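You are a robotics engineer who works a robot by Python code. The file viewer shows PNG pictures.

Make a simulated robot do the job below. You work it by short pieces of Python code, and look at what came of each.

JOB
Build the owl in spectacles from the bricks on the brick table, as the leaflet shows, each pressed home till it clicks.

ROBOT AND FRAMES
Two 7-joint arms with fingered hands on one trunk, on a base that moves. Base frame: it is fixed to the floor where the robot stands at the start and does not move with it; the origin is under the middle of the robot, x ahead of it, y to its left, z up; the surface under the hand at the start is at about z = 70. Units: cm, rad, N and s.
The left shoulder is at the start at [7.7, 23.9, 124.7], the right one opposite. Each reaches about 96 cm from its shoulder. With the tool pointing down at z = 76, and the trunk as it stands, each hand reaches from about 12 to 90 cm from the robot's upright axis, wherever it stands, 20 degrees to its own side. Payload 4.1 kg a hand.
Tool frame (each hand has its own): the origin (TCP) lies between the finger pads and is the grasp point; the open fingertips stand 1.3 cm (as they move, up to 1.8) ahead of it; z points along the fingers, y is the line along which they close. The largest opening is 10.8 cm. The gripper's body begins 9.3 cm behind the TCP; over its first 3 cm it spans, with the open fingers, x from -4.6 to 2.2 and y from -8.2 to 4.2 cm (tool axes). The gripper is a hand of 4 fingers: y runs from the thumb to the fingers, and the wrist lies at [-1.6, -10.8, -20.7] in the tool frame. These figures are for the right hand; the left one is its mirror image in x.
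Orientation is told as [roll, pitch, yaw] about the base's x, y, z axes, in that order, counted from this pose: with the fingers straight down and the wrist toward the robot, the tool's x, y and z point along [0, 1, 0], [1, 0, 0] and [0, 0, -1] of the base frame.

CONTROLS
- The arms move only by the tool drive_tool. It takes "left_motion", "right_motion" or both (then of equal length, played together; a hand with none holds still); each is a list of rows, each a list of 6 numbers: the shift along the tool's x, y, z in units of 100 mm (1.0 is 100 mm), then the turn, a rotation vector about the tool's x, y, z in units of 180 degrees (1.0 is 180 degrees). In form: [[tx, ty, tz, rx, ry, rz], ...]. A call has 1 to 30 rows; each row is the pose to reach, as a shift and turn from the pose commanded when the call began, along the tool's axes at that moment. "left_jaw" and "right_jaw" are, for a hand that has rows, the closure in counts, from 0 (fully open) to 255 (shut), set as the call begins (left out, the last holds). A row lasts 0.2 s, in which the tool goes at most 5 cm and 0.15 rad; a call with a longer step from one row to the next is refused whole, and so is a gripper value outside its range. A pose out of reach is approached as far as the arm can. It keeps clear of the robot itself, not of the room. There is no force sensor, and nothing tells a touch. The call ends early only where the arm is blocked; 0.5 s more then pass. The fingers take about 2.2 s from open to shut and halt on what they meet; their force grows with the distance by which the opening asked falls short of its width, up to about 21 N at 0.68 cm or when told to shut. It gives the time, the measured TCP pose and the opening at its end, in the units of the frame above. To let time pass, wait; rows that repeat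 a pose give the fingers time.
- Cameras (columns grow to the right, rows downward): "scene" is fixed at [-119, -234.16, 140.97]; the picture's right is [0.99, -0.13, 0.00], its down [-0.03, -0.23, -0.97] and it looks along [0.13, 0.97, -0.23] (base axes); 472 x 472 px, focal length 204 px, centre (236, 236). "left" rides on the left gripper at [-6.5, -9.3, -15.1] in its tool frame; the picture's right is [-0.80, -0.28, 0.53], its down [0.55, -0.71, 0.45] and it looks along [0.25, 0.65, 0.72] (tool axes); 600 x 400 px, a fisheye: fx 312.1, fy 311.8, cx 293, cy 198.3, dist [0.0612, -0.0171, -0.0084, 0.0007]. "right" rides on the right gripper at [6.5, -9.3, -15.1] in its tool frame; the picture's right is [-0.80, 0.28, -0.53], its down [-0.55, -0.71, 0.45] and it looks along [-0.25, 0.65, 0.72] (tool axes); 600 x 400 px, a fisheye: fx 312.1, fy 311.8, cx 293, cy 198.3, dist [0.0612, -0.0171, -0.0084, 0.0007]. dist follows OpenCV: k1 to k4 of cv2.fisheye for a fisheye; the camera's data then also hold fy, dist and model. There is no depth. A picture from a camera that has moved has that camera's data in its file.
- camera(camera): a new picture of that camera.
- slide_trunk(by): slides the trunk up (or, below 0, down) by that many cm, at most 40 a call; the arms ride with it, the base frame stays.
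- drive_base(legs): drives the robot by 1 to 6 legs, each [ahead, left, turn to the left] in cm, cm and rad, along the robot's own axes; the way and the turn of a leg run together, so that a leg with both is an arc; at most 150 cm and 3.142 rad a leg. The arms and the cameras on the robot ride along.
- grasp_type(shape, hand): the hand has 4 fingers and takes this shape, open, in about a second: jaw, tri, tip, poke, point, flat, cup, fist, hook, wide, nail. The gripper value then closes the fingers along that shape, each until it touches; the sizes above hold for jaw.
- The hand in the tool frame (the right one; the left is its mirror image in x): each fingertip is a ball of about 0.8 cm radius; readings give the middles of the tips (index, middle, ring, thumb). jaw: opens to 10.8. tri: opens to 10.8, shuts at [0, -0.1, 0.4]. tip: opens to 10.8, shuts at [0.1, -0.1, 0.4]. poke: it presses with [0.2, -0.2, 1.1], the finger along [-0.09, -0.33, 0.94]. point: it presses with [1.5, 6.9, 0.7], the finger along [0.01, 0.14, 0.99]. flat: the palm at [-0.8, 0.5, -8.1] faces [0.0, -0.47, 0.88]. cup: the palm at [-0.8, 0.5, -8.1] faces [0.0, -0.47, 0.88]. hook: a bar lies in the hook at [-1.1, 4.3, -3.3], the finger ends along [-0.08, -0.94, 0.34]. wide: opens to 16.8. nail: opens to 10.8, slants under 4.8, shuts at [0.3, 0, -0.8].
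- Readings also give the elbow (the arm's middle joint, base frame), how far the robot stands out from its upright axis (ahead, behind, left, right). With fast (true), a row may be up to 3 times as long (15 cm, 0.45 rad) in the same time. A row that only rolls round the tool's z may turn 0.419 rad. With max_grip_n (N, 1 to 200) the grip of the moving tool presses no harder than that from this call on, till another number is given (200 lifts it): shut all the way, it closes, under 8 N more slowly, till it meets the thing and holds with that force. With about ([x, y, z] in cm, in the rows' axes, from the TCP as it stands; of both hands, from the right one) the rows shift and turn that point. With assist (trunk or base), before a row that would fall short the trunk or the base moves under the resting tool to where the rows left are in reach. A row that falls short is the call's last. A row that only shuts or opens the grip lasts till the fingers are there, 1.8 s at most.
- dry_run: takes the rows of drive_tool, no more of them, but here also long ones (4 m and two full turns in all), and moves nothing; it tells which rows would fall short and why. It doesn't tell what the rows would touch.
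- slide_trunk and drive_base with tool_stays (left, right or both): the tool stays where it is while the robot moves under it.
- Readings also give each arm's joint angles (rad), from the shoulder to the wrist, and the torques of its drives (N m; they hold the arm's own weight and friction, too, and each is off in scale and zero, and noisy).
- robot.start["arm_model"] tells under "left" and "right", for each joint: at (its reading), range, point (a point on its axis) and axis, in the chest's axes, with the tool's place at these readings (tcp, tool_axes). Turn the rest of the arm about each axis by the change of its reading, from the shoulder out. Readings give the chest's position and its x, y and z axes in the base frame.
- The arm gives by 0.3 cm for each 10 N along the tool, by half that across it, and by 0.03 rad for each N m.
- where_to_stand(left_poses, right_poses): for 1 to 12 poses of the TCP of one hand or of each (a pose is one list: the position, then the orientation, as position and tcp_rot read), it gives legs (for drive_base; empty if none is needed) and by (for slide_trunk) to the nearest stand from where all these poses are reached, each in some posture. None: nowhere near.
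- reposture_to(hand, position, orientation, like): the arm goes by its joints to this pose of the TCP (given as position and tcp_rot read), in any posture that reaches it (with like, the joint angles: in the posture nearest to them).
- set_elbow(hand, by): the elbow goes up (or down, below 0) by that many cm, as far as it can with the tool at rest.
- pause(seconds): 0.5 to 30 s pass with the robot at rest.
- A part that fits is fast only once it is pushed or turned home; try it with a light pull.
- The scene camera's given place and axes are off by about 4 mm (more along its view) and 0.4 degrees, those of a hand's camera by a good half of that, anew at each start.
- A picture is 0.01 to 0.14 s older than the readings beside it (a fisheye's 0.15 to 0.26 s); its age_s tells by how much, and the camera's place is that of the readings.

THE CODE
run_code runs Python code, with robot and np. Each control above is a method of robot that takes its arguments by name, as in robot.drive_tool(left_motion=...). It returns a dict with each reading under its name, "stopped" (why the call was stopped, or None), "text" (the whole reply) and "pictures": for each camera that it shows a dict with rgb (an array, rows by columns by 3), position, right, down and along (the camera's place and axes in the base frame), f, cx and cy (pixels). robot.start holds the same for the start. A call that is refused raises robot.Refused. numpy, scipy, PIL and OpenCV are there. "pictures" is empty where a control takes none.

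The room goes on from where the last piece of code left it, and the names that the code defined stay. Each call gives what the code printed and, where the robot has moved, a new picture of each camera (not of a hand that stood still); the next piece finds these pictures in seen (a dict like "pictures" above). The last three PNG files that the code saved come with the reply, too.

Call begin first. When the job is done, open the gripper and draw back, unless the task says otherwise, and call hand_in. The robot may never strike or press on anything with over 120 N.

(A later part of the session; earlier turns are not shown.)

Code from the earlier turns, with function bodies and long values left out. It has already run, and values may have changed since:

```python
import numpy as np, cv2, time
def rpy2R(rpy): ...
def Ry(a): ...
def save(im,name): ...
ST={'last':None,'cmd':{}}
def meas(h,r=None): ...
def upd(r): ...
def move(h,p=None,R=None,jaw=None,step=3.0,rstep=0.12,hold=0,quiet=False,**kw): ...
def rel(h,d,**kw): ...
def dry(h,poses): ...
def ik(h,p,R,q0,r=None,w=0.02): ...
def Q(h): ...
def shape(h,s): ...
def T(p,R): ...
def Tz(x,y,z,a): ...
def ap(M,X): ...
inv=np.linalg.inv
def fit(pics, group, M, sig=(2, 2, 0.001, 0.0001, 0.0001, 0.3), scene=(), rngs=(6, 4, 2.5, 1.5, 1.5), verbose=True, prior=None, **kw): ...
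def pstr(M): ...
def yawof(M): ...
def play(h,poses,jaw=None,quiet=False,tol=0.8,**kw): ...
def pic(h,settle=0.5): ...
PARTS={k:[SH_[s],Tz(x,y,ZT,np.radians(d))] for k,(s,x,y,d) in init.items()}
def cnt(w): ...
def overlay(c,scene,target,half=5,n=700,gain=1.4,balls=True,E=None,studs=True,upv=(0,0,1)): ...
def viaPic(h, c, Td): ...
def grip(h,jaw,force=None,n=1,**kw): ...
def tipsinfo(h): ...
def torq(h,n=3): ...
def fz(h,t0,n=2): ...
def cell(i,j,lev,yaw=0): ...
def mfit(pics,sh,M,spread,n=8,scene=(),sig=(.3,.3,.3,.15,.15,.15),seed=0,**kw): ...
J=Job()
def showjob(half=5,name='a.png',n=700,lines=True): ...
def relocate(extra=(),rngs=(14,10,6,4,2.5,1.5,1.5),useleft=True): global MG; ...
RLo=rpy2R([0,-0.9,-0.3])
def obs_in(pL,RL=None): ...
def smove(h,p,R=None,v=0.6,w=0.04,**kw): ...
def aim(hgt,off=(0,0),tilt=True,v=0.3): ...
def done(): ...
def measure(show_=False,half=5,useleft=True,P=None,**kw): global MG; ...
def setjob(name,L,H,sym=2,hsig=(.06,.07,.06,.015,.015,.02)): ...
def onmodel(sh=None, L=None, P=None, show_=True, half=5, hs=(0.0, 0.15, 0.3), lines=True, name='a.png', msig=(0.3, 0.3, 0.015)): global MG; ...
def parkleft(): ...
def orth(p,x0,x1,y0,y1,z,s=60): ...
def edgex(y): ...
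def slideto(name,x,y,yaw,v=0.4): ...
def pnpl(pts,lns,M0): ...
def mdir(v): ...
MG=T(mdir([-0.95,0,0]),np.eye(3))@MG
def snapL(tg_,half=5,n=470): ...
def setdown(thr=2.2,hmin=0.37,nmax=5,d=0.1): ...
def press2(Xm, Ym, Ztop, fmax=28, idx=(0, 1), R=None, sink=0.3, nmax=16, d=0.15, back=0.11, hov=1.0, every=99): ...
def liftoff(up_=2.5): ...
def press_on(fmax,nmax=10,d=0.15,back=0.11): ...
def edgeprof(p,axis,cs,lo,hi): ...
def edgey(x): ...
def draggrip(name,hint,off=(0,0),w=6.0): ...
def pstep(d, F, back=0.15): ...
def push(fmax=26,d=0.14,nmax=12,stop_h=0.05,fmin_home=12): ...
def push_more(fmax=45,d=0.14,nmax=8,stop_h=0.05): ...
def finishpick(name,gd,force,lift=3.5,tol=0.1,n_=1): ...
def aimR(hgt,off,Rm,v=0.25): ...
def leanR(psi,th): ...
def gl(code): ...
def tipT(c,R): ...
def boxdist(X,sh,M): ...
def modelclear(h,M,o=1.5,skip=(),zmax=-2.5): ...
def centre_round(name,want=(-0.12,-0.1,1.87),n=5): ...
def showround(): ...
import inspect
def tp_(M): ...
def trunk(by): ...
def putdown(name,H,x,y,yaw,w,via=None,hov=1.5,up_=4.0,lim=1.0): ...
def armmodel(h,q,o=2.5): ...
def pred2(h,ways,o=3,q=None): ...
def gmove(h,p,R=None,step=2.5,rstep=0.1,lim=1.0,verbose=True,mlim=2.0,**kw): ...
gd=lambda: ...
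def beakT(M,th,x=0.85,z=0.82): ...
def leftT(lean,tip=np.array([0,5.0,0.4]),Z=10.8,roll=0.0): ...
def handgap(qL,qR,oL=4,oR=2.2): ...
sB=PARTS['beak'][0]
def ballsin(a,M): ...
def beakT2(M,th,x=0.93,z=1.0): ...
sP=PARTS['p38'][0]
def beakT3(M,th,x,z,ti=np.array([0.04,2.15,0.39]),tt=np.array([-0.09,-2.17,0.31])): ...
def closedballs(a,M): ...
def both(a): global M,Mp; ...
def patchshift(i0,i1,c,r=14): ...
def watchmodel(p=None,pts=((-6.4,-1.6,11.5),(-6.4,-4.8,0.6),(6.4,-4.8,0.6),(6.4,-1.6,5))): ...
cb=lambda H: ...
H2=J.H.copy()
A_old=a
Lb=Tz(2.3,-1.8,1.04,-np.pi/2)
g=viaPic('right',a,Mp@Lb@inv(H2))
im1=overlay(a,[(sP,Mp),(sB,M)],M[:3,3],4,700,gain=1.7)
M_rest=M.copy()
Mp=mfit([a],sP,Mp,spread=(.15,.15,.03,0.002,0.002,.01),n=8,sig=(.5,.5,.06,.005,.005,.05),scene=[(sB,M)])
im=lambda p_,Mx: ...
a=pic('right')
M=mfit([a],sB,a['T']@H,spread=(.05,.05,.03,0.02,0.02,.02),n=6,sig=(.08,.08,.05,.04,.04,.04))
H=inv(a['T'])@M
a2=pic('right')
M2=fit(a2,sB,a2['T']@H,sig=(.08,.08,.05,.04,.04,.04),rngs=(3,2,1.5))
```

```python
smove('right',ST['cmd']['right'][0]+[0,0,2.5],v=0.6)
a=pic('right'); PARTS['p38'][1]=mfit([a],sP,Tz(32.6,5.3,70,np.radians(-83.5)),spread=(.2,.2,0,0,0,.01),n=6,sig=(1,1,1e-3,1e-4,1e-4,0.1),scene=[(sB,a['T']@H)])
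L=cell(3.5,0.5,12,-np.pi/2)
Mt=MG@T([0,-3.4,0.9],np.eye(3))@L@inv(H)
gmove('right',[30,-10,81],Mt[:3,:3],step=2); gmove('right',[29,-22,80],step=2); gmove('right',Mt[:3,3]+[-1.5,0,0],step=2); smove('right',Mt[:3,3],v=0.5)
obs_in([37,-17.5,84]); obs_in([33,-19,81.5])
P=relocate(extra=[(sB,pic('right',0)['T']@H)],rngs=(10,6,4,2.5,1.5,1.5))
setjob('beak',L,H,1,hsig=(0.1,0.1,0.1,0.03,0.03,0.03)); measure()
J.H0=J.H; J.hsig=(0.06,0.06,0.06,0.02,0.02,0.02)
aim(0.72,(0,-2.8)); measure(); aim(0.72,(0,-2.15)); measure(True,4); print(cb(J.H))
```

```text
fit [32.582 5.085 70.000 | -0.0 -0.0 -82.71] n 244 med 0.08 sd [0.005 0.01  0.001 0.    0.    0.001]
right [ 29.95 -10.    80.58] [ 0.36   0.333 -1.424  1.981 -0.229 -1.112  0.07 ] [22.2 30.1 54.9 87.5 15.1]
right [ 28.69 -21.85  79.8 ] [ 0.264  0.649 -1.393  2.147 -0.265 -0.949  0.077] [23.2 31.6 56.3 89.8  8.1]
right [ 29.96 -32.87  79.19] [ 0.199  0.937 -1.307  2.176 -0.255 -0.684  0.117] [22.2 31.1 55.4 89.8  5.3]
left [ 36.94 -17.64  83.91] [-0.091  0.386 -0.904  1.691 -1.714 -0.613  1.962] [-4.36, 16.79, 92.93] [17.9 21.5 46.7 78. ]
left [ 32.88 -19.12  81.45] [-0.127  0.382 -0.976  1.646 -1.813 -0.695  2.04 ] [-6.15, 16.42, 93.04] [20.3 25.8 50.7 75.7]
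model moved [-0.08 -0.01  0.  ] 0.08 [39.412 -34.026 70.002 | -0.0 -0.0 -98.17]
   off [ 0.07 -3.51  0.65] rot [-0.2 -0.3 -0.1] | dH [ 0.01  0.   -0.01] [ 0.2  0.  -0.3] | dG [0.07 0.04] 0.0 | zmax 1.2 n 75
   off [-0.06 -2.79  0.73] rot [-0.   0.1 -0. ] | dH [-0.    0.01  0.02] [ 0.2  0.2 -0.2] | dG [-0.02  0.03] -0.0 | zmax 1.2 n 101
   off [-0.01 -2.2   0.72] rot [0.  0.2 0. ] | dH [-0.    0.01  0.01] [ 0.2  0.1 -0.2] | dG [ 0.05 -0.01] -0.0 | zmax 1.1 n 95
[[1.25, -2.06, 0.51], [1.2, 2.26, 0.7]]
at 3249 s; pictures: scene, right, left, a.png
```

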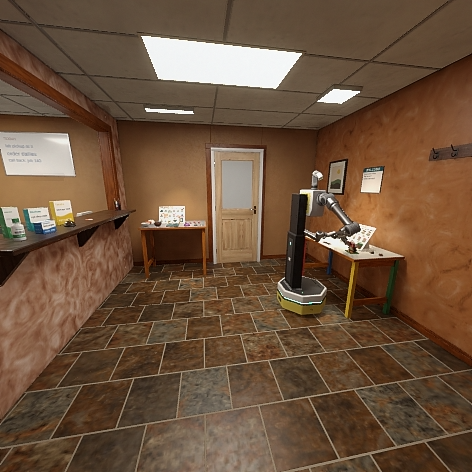

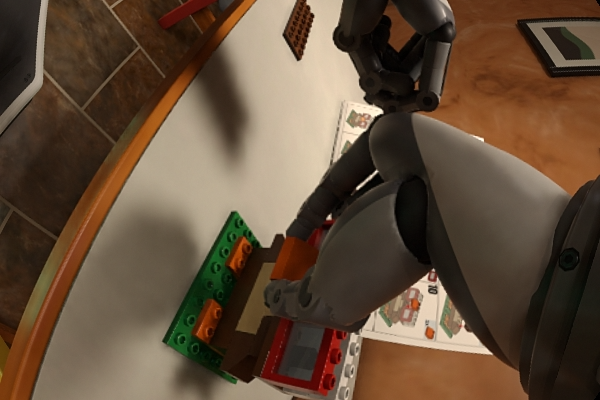

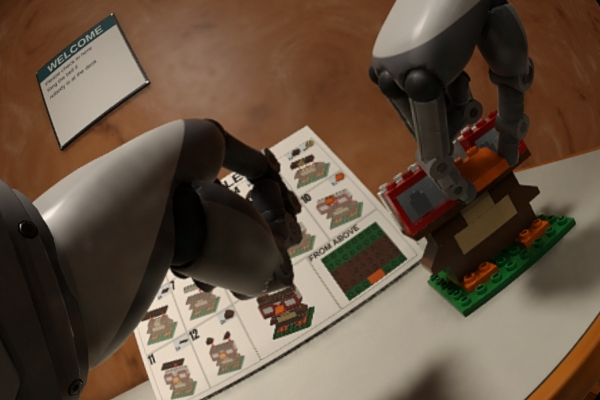

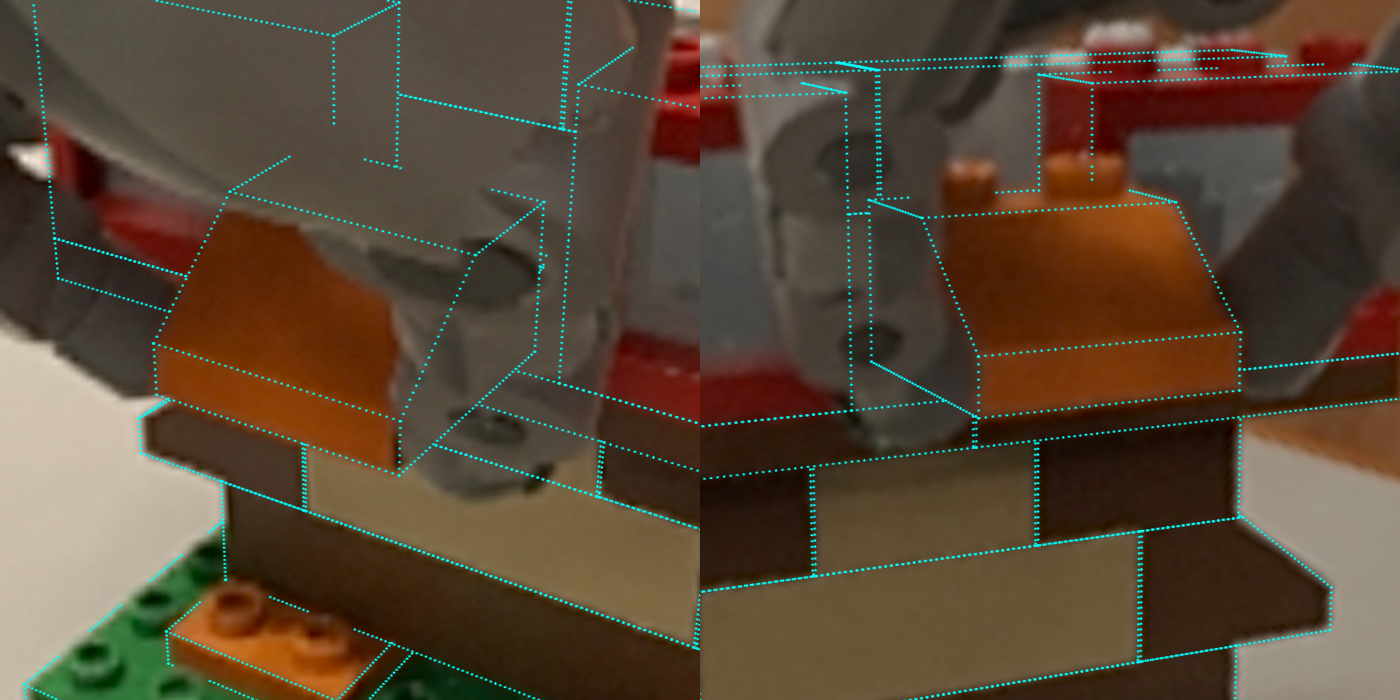

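```python
REF=J.P[1]; J.H0=J.H; J.hsig=(0.04,0.04,0.04,0.015,0.015,0.015)
for y,h_ in ((-1.8,.68),(-1.55,.68),(-1.3,.68),(-1.0,.66),(-0.7,.64),(-0.45,.6),(-0.25,.56),(-0.1,.53),(0.0,.5)):
    aim(h_,(0.4*J.err[0],y),v=0.2); measure()
    if watchmodel()>1.6: break
showjob(4)
```

```text
off [-0.02 -1.85  0.71] rot [-0.1 -0.6  0. ] | dH [-0.   -0.01 -0.01] [ 0.1  0.1 -0.1] | dG [-0.06 -0.01] 0.0 | zmax 0.9 n 87
      px shift [[-0.0, -0.0], [0.0, -0.0], [-0.0, 0.0], [0.0, -0.1]]
   off [ 0.04 -1.55  0.65] rot [-0.2  0.  -0.1] | dH [ 0. -0. -0.] [ 0.1  0.  -0. ] | dG [-0.01 -0.  ] 0.0 | zmax 1.5 n 97
      px shift [[0.0, -0.1], [0.0, -0.0], [-0.0, -0.0], [0.0, -0.0]]
   off [-0.05 -1.3   0.69] rot [0.2 0.1 0.5] | dH [ 0.   -0.01 -0.01] [ 0.1  0.  -0.1] | dG [ 0.07 -0.02] -0.1 | zmax 1.6 n 87
      px shift [[0.0, -0.0], [-0.0, -0.0], [-0.0, 0.0], [0.0, -0.0]]
   off [ 0.   -0.99  0.62] rot [0.2 0.  0. ] | dH [-0.   -0.01 -0.01] [ 0.1  0.  -0.1] | dG [-0.01  0.04] 0.0 | zmax 1.1 n 97
      px shift [[-0.0, 0.0], [-0.1, 0.0], [-0.2, 0.2], [-0.1, 0.0]]
   off [ 0.03 -0.67  0.7 ] rot [-0.7  0.3  0.1] | dH [0.01 0.   0.01] [-0.1  0.4 -0. ] | dG [-0.01 -0.02] 0.0 | zmax 1.4 n 96
      px shift [[0.1, -0.0], [-0.0, -0.0], [-0.1, 0.1], [0.0, -0.0]]
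   off [-0.03 -0.46  0.54] rot [ 0.5 -0.4 -0.7] | dH [-0.   -0.01 -0.01] [ 0.2 -0.1 -0.1] | dG [ 0.01 -0.09] 0.3 | zmax 1.2 n 101
      px shift [[0.6, -0.4], [1.0, -0.5], [0.2, -0.4], [0.7, -0.4]]
   off [-0.02 -0.4   0.52] rot [-0.1  0.1 -0.2] | dH [-0. -0.  0.] [ 0.2  0.1 -0.2] | dG [-0.01 -0.01] -0.0 | zmax 1.1 n 98
      px shift [[0.6, -0.3], [0.9, -0.5], [0.2, -0.4], [0.6, -0.4]]
   off [-0.04 -0.03  0.6 ] rot [-0.2  0.2  0.3] | dH [ 0.   -0.01 -0.  ] [ 0.1  0.1 -0.1] | dG [-0.03  0.02] -0.1 | zmax 1.1 n 96
      px shift [[0.6, -0.4], [1.0, -0.5], [0.1, -0.5], [0.6, -0.4]]
   off [-0.01  0.05  0.56] rot [ 0.1 -0.3  0. ] | dH [-0.   -0.   -0.01] [ 0.2  0.2 -0.2] | dG [0.08 0.01] -0.1 | zmax 1.0 n 93
      px shift [[0.5, -0.3], [0.7, -0.4], [0.2, -0.2], [0.4, -0.3]]
at 3264 s; pictures: scene, right, a.png
```

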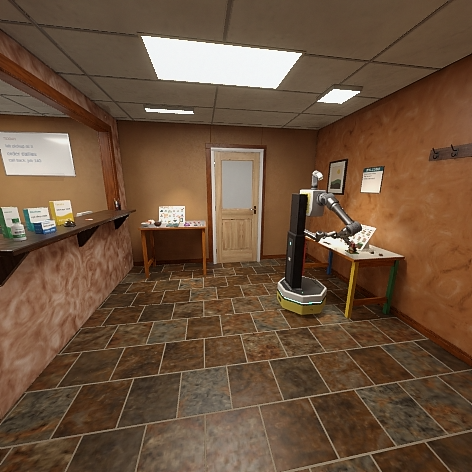

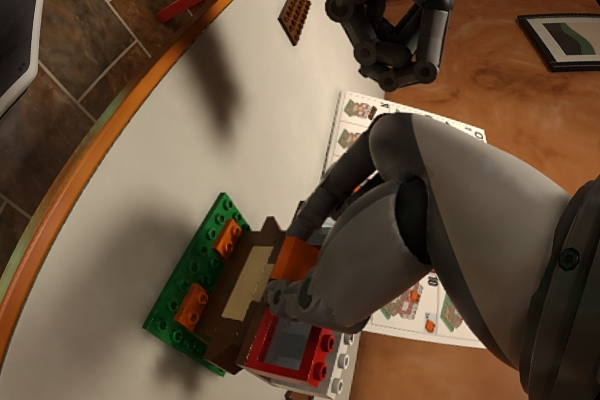

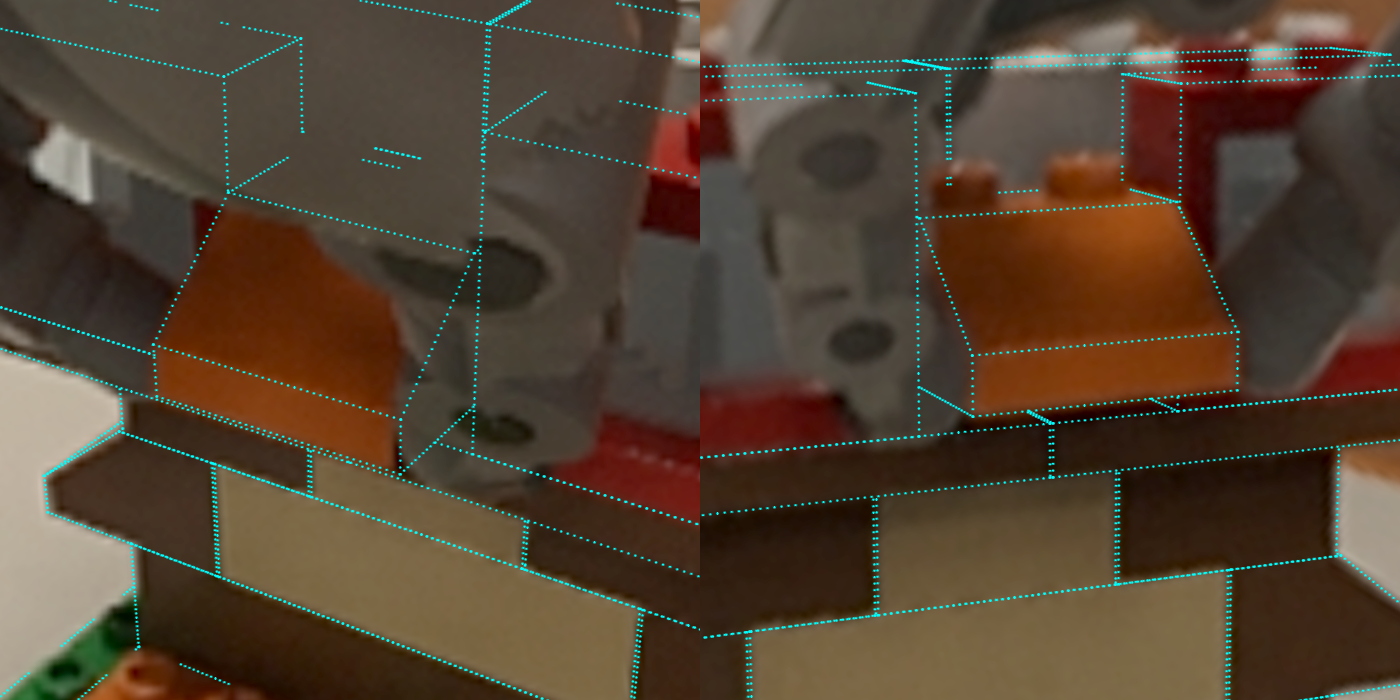

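```python
REF=J.P[1]
for i in range(5):
    if J.err[2]<0.38 and abs(J.err[1])<0.06: break
    rel('right',mdir([0,-0.6*J.err[1],-min(0.1,max(0,J.err[2]-0.34))]),quiet=True,tol=2.5); measure(); watchmodel()
showjob(4); tipsinfo('right')
```

```text
off [-0.04  0.05  0.46] rot [ 0.2 -0.1 -0. ] | dH [-0.   -0.01 -0.  ] [ 0.1  0.1 -0.1] | dG [-0.08 -0.  ] 0.0 | zmax 0.9 n 99
      px shift [[-0.1, 0.1], [-0.1, 0.0], [-0.1, 0.1], [-0.0, 0.1]]
   off [ 0.01 -0.03  0.35] rot [ 0.7 -0.3 -0.1] | dH [-0.01 -0.01 -0.02] [ 0.3 -0.4 -0.2] | dG [0.05 0.03] -0.0 | zmax 2.1 n 115
      px shift [[-0.0, 0.0], [-0.0, -0.0], [-0.0, 0.1], [-0.0, 0.0]]
w 2.86 [[0.04, 2.11, 0.39], [-0.9, -0.19, -6.32], [-2.69, -0.36, -7.16], [-0.15, -2.19, 0.32]]
at 3266 s; pictures: scene, a.png
```

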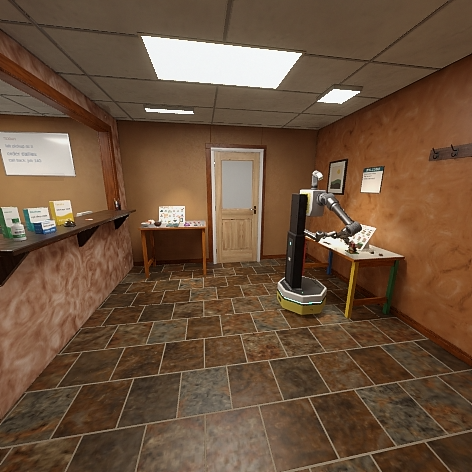

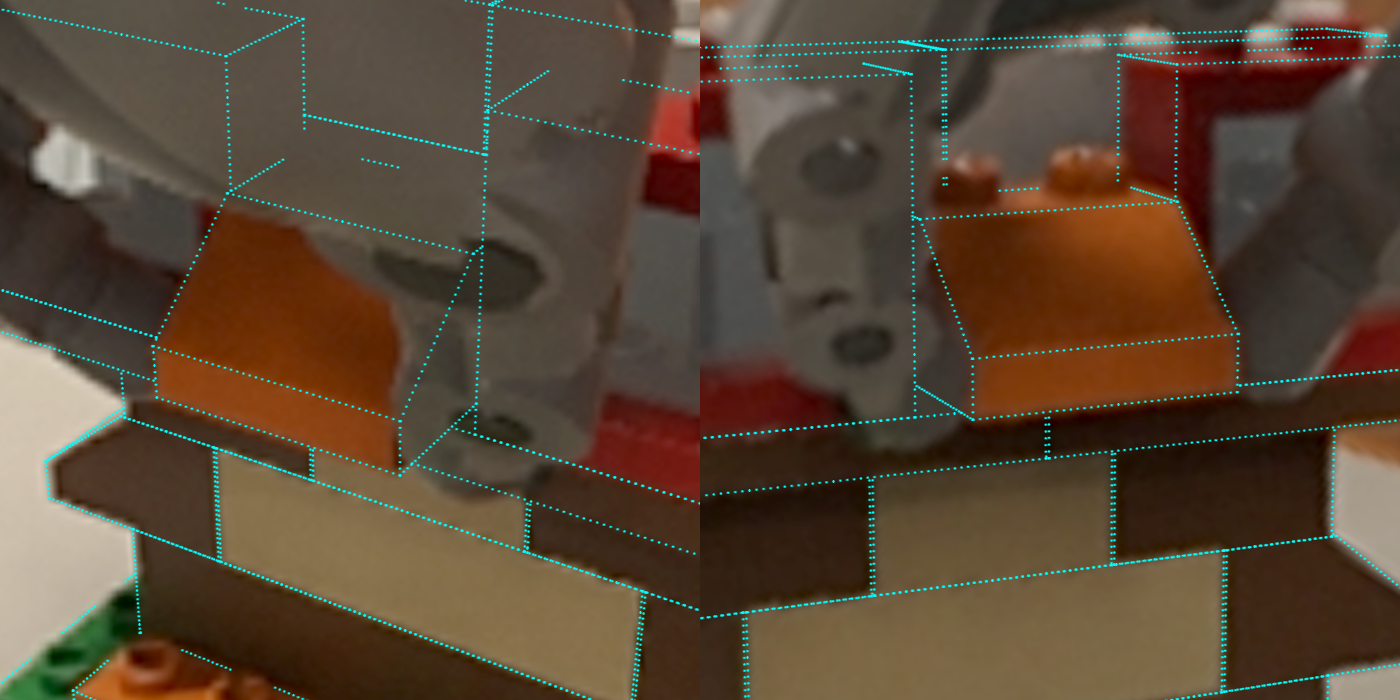

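```python
a0=pic('right',0)
move('left',[35,-12,85],RLo,quiet=True,step=2); parkleft()
shape('left','tip'); grip('left',cnt(7.6),force=200,n=2); tipsinfo('left')
a1=pic('right'); print('right view shift',patchshift(a0['rgb'],a1['rgb'],(150,325)),patchshift(a0['rgb'],a1['rgb'],(255,360)))
YM=yawof(MG)+np.pi/2
tipL=np.array(ST['last']['left_fingertips'][0])
LEAN=0.42
def leftP(Z,Y=-2.4,X=0.0,back=0.0):
    R=rpy2R([0,0,YM-np.pi/2])@Ry(-LEAN); return T(ap(MG,np.array([X,Y,Z]))-R@(tipL+[0,0,back]),R)
Mq=leftP(11.15)
q=pred2('left',[([34,0,91],[0,0,-0.9]),([39,-16,90],Mq[:3,:3]),(leftP(11.15,back=7)[:3,3],Mq[:3,:3]),(leftP(11.15,back=3)[:3,3],Mq[:3,:3]),(Mq[:3,3],Mq[:3,:3])],o=3.8)
for b_ in (7,5,3,1.5,0):
    Mb_=leftP(11.15,back=b_); qq,e=ik('left',Mb_[:3,3],Mb_[:3,:3],q); print(b_,handgap(qq,Q('right'),oL=3.8,oR=1.4))
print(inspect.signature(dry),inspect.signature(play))
```

```text
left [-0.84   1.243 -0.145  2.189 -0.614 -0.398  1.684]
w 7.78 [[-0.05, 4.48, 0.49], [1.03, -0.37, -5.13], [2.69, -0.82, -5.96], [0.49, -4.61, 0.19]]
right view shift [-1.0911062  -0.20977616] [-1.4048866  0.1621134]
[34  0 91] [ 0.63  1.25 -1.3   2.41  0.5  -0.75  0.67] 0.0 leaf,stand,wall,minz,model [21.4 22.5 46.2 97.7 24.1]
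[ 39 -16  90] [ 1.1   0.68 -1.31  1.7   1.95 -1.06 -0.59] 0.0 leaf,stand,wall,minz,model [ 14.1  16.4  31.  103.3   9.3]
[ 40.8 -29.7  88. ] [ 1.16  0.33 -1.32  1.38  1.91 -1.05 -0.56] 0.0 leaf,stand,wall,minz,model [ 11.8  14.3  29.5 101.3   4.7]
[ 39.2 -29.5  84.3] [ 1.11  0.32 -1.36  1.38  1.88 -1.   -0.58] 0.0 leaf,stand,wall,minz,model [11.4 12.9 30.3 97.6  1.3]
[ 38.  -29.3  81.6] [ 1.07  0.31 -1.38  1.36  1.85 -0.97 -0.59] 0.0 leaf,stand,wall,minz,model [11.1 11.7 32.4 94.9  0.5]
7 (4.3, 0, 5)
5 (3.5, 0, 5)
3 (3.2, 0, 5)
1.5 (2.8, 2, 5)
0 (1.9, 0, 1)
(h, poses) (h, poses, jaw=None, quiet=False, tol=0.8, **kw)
at 3275 s; pictures: scene, left
```

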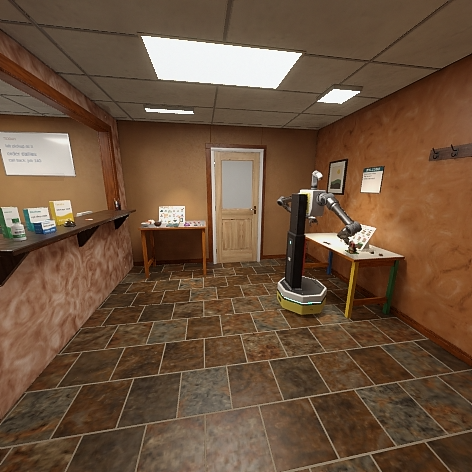

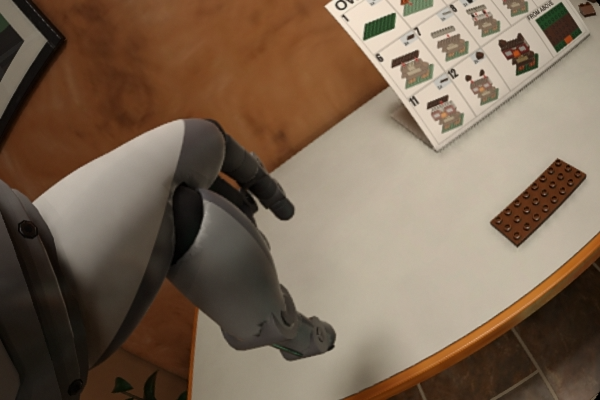

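```python
gmove('left',[34,0,91],[0,0,-0.9]); gmove('left',[39,-16,90],Mq[:3,:3]); gmove('left',leftP(11.15,back=7)[:3,3],step=2)
print(handgap(Q('left'),Q('right'),oL=3.8,oR=1.4))
r=dry('left',[(leftP(11.15,back=b_)[:3,3],Mq[:3,:3]) for b_ in (5,3,2,1,0,-0.6)]); print(r if not isinstance(r,dict) else r['text'][:600])
measure(True,5)
```

```text
left [34.16 -0.1  90.91] [ 0.663  1.267 -1.367  2.407  0.449 -0.724  0.719] [ 22.3  23.1  46.3 105.   24.9]
left [ 38.98 -16.07  89.9 ] [ 1.199  0.707 -1.447  1.716  2.058 -0.948 -0.641] [ 14.5  16.7  31.4 103.5  10.3]
left [ 40.93 -29.75  88.06] [ 1.244  0.361 -1.436  1.405  2.028 -0.949 -0.588] [ 12.2  14.7  29.8 101.6   5. ]
(4.2, 0, 5)
every row is in reach
left fingertips at the last pose, as now bent (base frame): [[36.9, -33.7, 80.5], [40.8, -29.3, 85.3], [42.7, -29.2, 85.3], [38.7, -24.8, 80.5]]
   off [0.01 0.   0.32] rot [ 0.6 -0.1 -0.2] | dH [ 0.02 -0.01 -0.  ] [ 0.1 -0.3 -0. ] | dG [-0.1   0.02] 0.0 | zmax 1.2 n 76
at 3303 s; pictures: scene, left, a.png
```

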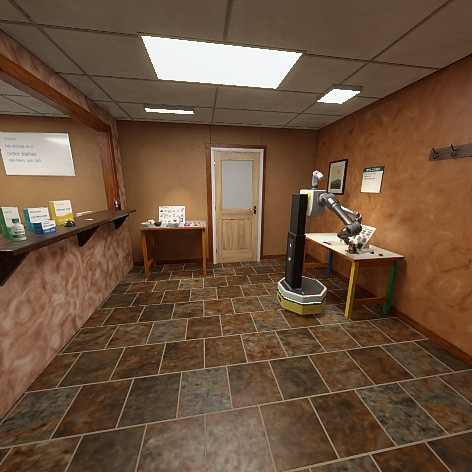

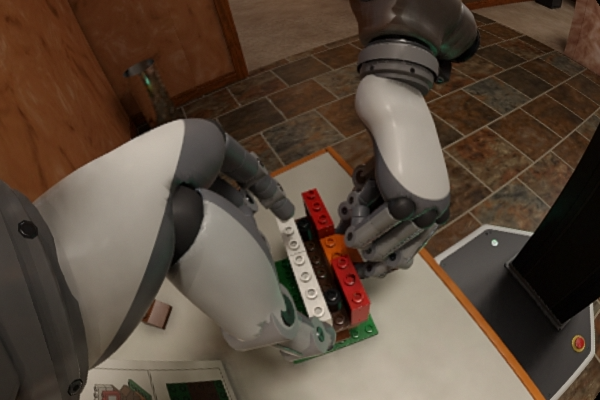

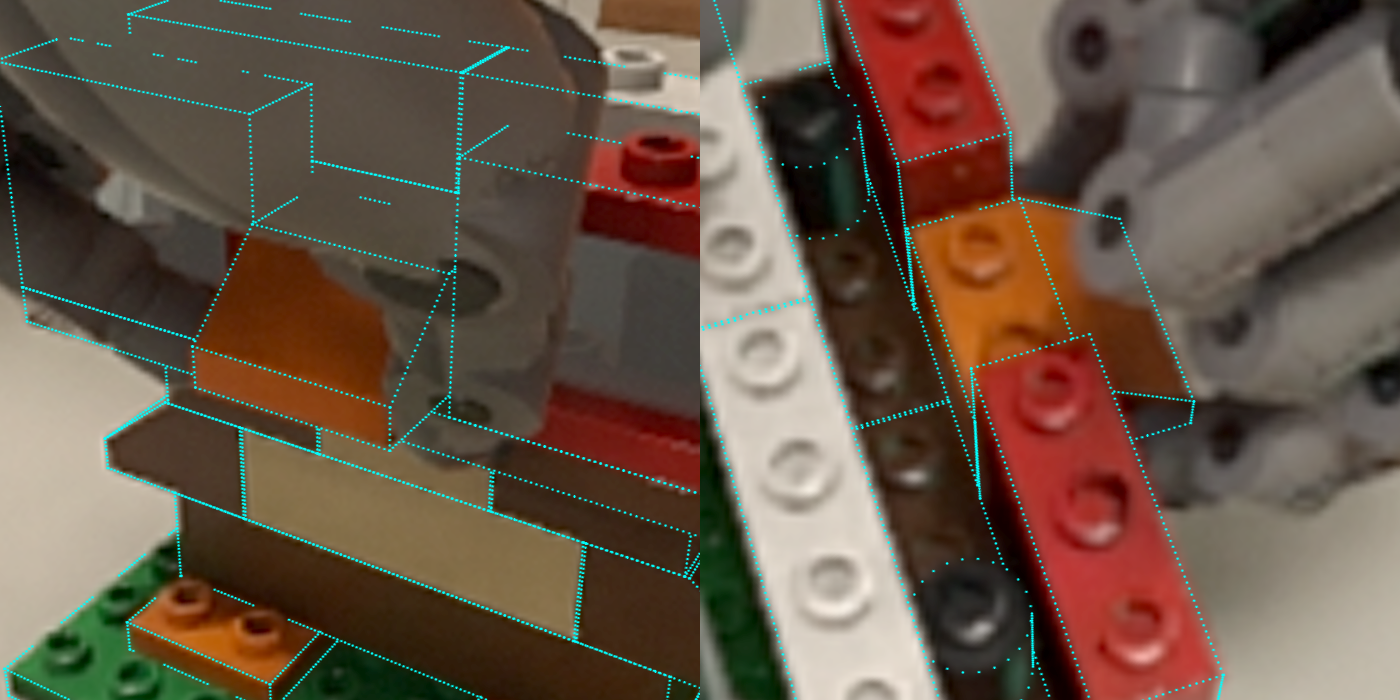

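```python
def ltip(p): return ap(inv(MG)@p['T'],np.array(ST['last']['left_fingertips']))[[0,3]].round(2).tolist()
print(ltip(J.P[1]))
for b_ in (3.5,1.2):
    g=viaPic('left',J.P[1],leftP(11.15,back=b_)); smove('left',g[:3,3],g[:3,:3],v=0.5); measure(); print(ltip(J.P[1]))
showjob(4)
```

```text
[[-0.04, 0.74, 17.63], [-9.12, 1.37, 17.69]]
   off [-0.   -0.    0.33] rot [ 0.5 -0.1 -0.2] | dH [ 0.02 -0.01 -0.01] [ 0.2 -0.2 -0.1] | dG [0.01 0.01] -0.0 | zmax 0.9 n 74
[[0.08, -1.04, 14.15], [-9.01, -0.42, 14.22]]
   off [ 0.   -0.    0.33] rot [ 0.4 -0.1  0.1] | dH [ 0.03 -0.01 -0.01] [-0.  -0.1 -0.3] | dG [-0.03 -0.02] 0.0 | zmax 1.5 n 64
[[-0.08, -1.9, 12.3], [-9.16, -1.28, 12.37]]
at 3307 s; pictures: scene, left, a.png
```

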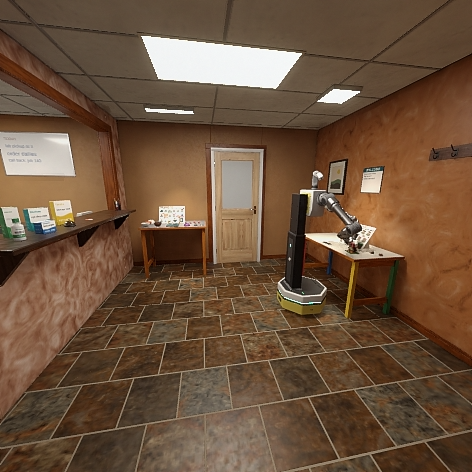

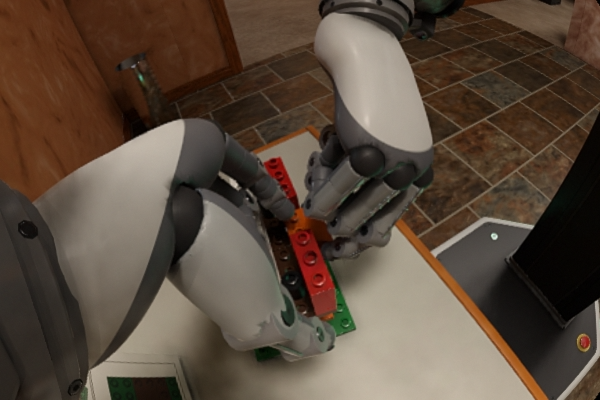

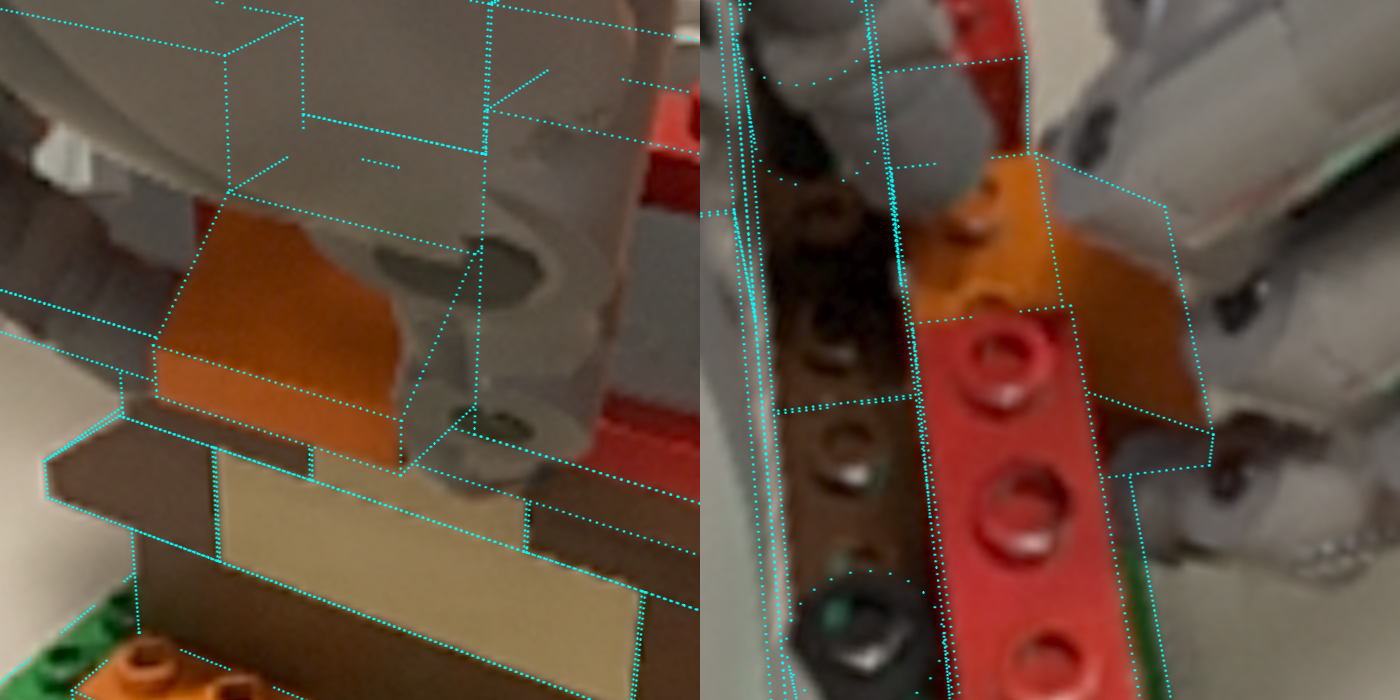

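```python
g=viaPic('left',J.P[1],leftP(11.6,Y=-2.42,X=-0.1)); smove('left',g[:3,3],g[:3,:3],v=0.25); measure(); print(ltip(J.P[1]))
e=np.array([-0.1,-2.42])-np.array(ltip(J.P[1])[0][:2])
if np.abs(e).max()>0.1: rel('left',mdir([0.8*e[0],0.8*e[1],0]),quiet=True); measure(); print(ltip(J.P[1]))
tL=torq('left',3); tR=torq('right',1)
for i in range(9):
    rel('left',[0,0,-0.1],quiet=True,tol=3); F=fz('left',tL,2); print('FL',F.round(1),end=''); measure(); print('     ',ltip(J.P[1])[0])
    if F[2]>3.5: break
showjob(4)
```

```text
off [-0.    0.02  0.32] rot [ 0.5 -0.1  0.1] | dH [ 0.02 -0.01  0.01] [-0.  -0.2 -0.2] | dG [0.05 0.02] -0.0 | zmax 0.9 n 48
[[-0.05, -2.5, 11.53], [-9.14, -1.88, 11.6]]
FL [-0.1 -0.4 -0.4]   off [0.   0.01 0.33] rot [ 0.6 -0.1  0.1] | dH [ 0.02 -0.01  0.  ] [ 0.  -0.3 -0.2] | dG [-0.01  0.05] -0.0 | zmax 0.9 n 49
      [-0.11, -2.49, 11.47]
FL [-0.  -0.   0.1]   off [-0.01  0.01  0.33] rot [ 0.5 -0.1 -0. ] | dH [ 0.01 -0.    0.01] [ 0.  -0.2 -0.2] | dG [ 0.01 -0.05] 0.1 | zmax 0.8 n 56
      [-0.14, -2.46, 11.43]
FL [-0.  -0.3  0.1]   off [-0.    0.02  0.32] rot [ 0.4 -0.1  0.1] | dH [ 0.01 -0.01  0.01] [-0.  -0.2 -0.2] | dG [0.01 0.01] -0.0 | zmax 0.9 n 47
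      [-0.17, -2.44, 11.33]
FL [0.3 0.2 0.5]   off [0.   0.01 0.32] rot [0.5 0.  0. ] | dH [ 0.02 -0.01  0.01] [-0.  -0.2 -0.1] | dG [ 0.03 -0.02] -0.0 | zmax 0.9 n 53
      [-0.05, -2.42, 11.27]
FL [0.4 1.2 0.9]   off [-0.02  0.02  0.33] rot [ 0.4  0.1 -0.1] | dH [ 0.01 -0.01  0.01] [-0.  -0.1 -0. ] | dG [-0.03 -0.03] 0.0 | zmax 1.0 n 47
      [-0.11, -2.48, 11.16]
FL [0.3 1.5 0.6]   off [-0.03  0.02  0.33] rot [ 0.5  0.2 -0. ] | dH [ 0.01 -0.02 -0.  ] [-0.2 -0.2 -0.1] | dG [-0.02  0.  ] 0.1 | zmax 1.1 n 59
      [-0.1, -2.37, 10.94]
FL [1.1 1.4 1.6]   off [-0.06  0.02  0.31] rot [ 0.5  0.2 -0.1] | dH [ 0.01 -0.02  0.01] [-0.2 -0.3 -0. ] | dG [-0.01 -0.03] -0.0 | zmax 0.9 n 51
      [-0.06, -2.39, 10.99]
FL [0.9 1.8 3. ]   off [-0.05  0.02  0.32] rot [ 0.3  0.2 -0.3] | dH [ 0.   -0.01  0.01] [-0.1 -0.1  0.1] | dG [ 0.02 -0.03] -0.0 | zmax 1.1 n 35
      [-0.17, -2.44, 10.88]
FL [1.  1.7 3.9]   off [-0.05  0.02  0.32] rot [ 0.3  0.2 -0.3] | dH [ 0.01 -0.02  0.01] [-0.1 -0.1  0. ] | dG [-0.03  0.  ] -0.0 | zmax 1.1 n 32
      [-0.07, -2.4, 10.9]
at 3331 s; pictures: scene, left, a.png
```

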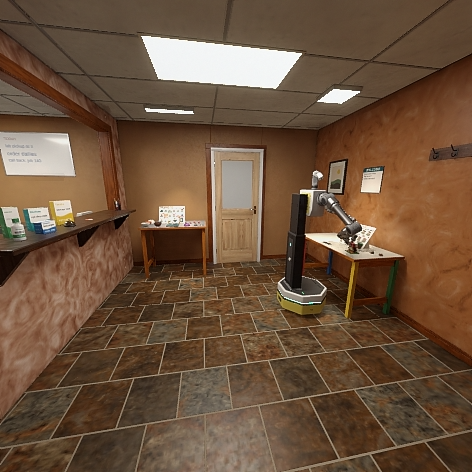

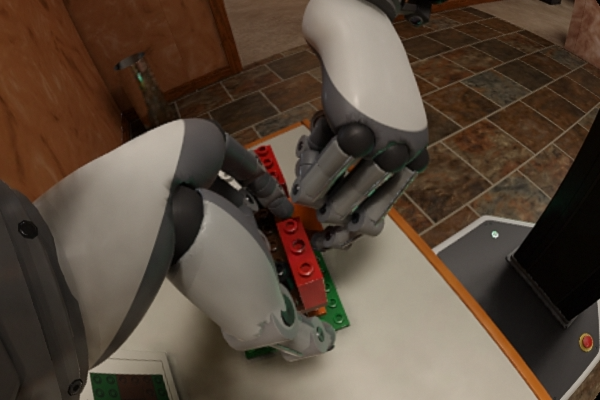

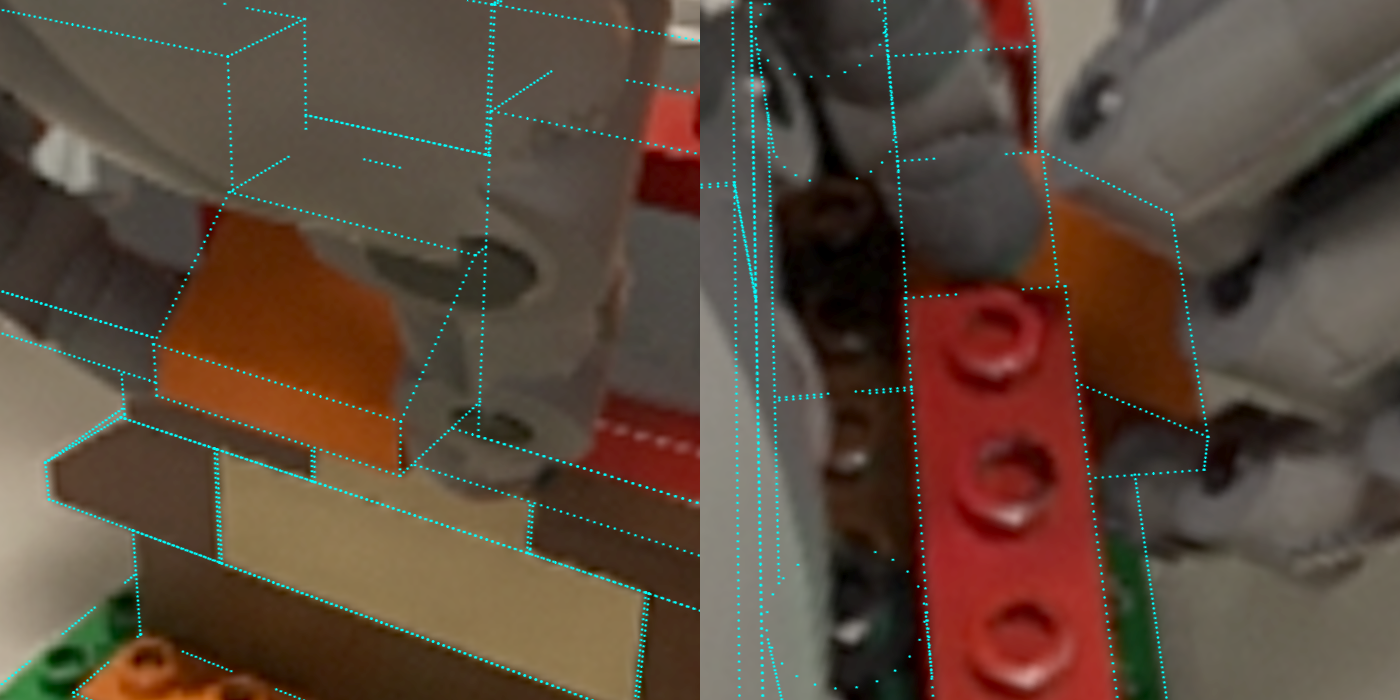

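```python
J.hsig=(0.05,0.05,0.05,0.03,0.06,0.015)
for i in range(6):
    if J.err[2]>0.06: rel('right',[0,0,-0.08],quiet=True,tol=3)
    rel('left',[0,0,-0.11],quiet=True,tol=3); F=fz('left',tL,2); print('FL',F.round(1),end=''); measure(); print('     ',ltip(J.P[1])[0])
    if F[2]>8.5: break
showjob(4)
```

```text
FL [0.6 2.2 5. ]   off [-0.09  0.01  0.22] rot [-0.4  0.4  0.1] | dH [ 0.01 -0.    0.02] [-0.3  0.7 -0.1] | dG [ 0.02 -0.05] -0.0 | zmax 1.0 n 40
      [-0.19, -2.32, 10.7]
FL [0.5 3.3 6. ]   off [-0.09  0.02  0.14] rot [-0.4  0.7  0.3] | dH [ 0.01 -0.01  0.01] [-0.7  0.7 -0.1] | dG [-0.01  0.05] 0.1 | zmax 1.8 n 38
      [-0.23, -2.34, 10.5]
FL [0.1 3.8 6.2]   off [-0.1   0.03  0.05] rot [0.4 0.9 0.5] | dH [-0.01 -0.02  0.01] [-1.  -0.1 -0.1] | dG [-0.01 -0.02] -0.1 | zmax 1.6 n 65
      [-0.13, -2.37, 10.55]
FL [-0.7  4.6  8.6]   off [-0.14  0.02  0.04] rot [-0.2  0.5  0.2] | dH [ 0.   -0.01  0.01] [-0.4  0.5 -0.1] | dG [-0.01 -0.04] -0.0 | zmax 1.7 n 55
      [-0.25, -2.3, 10.57]
at 3342 s; pictures: scene, left, a.png
```

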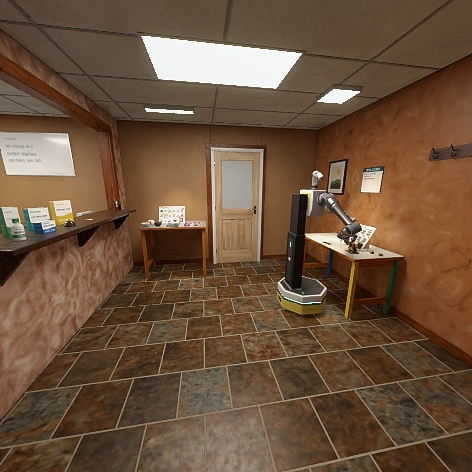

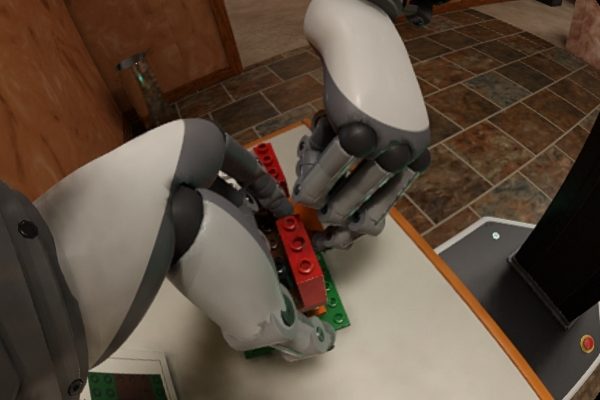

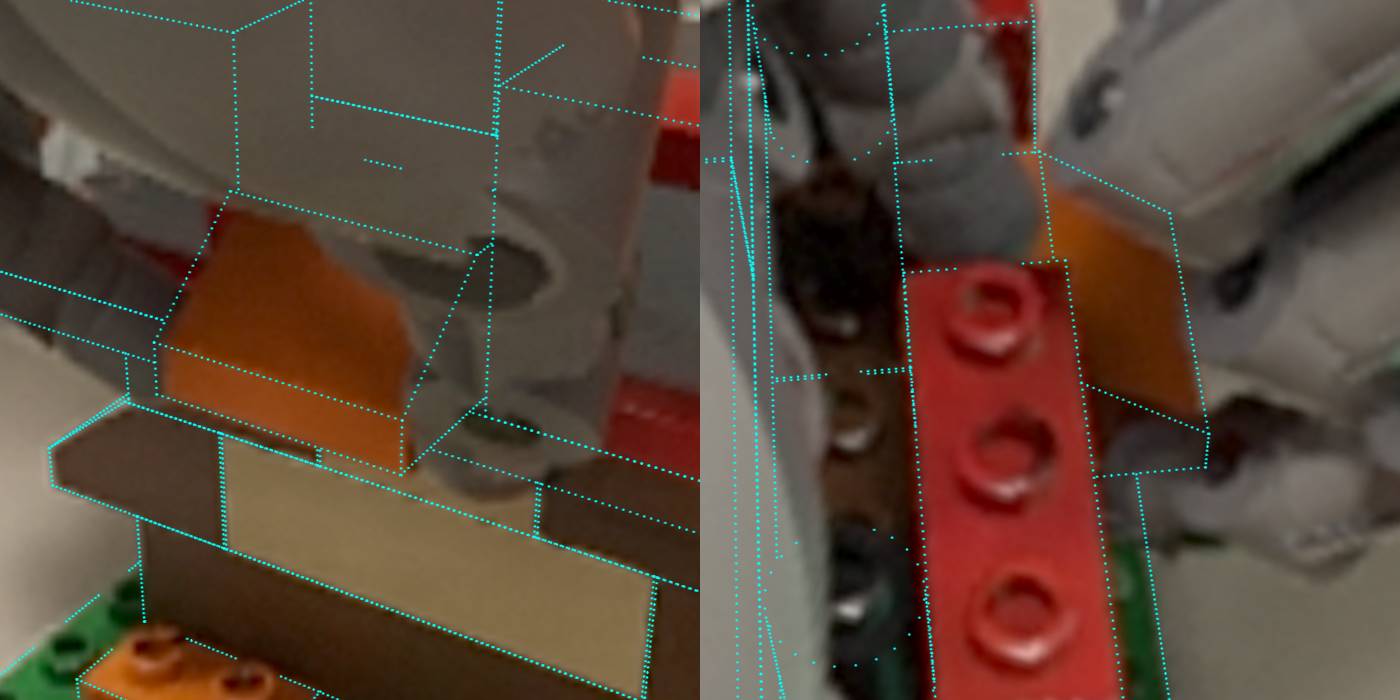

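```python
for i in range(4):
    if F[1]<1.8: break
    rel('left',[0,0.09,0],quiet=True,tol=3); F=fz('left',tL,2); print('FL',F.round(1))
grip('right',cnt(4.2),force=200,n=3); tipsinfo('right')
F=fz('left',tL,2); print('FL',F.round(1))
for i in range(4):
    rel('left',[0,0.025,-0.11],quiet=True,tol=3); F=fz('left',tL,2); print('FL',F.round(1),meas('left')[0])
    if F[2]>11.5: break
for i in range(5):
    if F[2]<2: break
    rel('left',[0,0,min(0.25,F[2]*0.03)],quiet=True,tol=3); F=fz('left',tL,1); print('unload',F.round(1))
smove('left',ST['cmd']['left'][0]+[0,0,0.6],v=0.3)
smove('left',ST['cmd']['left'][0]-ST['cmd']['left'][1][:,2]*5.5,v=0.6)
onmodel(half=4,lines=True)
```

```text
FL [-0.4  3.2  6.7]
FL [-0.6  1.7  5.3]
w 4.25 [[0.14, 2.87, 0.49], [-1.02, -0.38, -5.07], [-2.7, -0.73, -5.98], [-0.29, -3.07, 0.27]]
FL [-0.2 -0.8  4.8]
FL [-0.1 -1.8  5.7] [ 37.84 -29.21  80.81]
FL [-0.5 -2.3  8.7] [ 37.77 -29.31  80.8 ]
FL [ 0.5 -3.  10.3] [ 37.76 -29.29  80.88]
FL [-0.2 -3.7 10.3] [ 37.72 -29.31  80.89]
unload [-0.2 -3.1  7. ]
unload [ 0.7 -1.6  5. ]
unload [ 0.3 -0.7  2.1]
unload [ 0.2 -0.3  3.6]
unload [0.2 0.3 0.4]
  seat off [ 0.   -0.   -0.01] rot [ 1.   0.1 -0.1] | dH [ 0.   -0.   -0.01] [ 1.   0.1 -0.1] | dG [0.12 0.27] 0.2 | zmax 1.5 n 70
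   corner heights [ 0.02 -0.03  0.02 -0.04] [1052, 1047, 1045]
at 3365 s; pictures: scene, right, left, a.png
```

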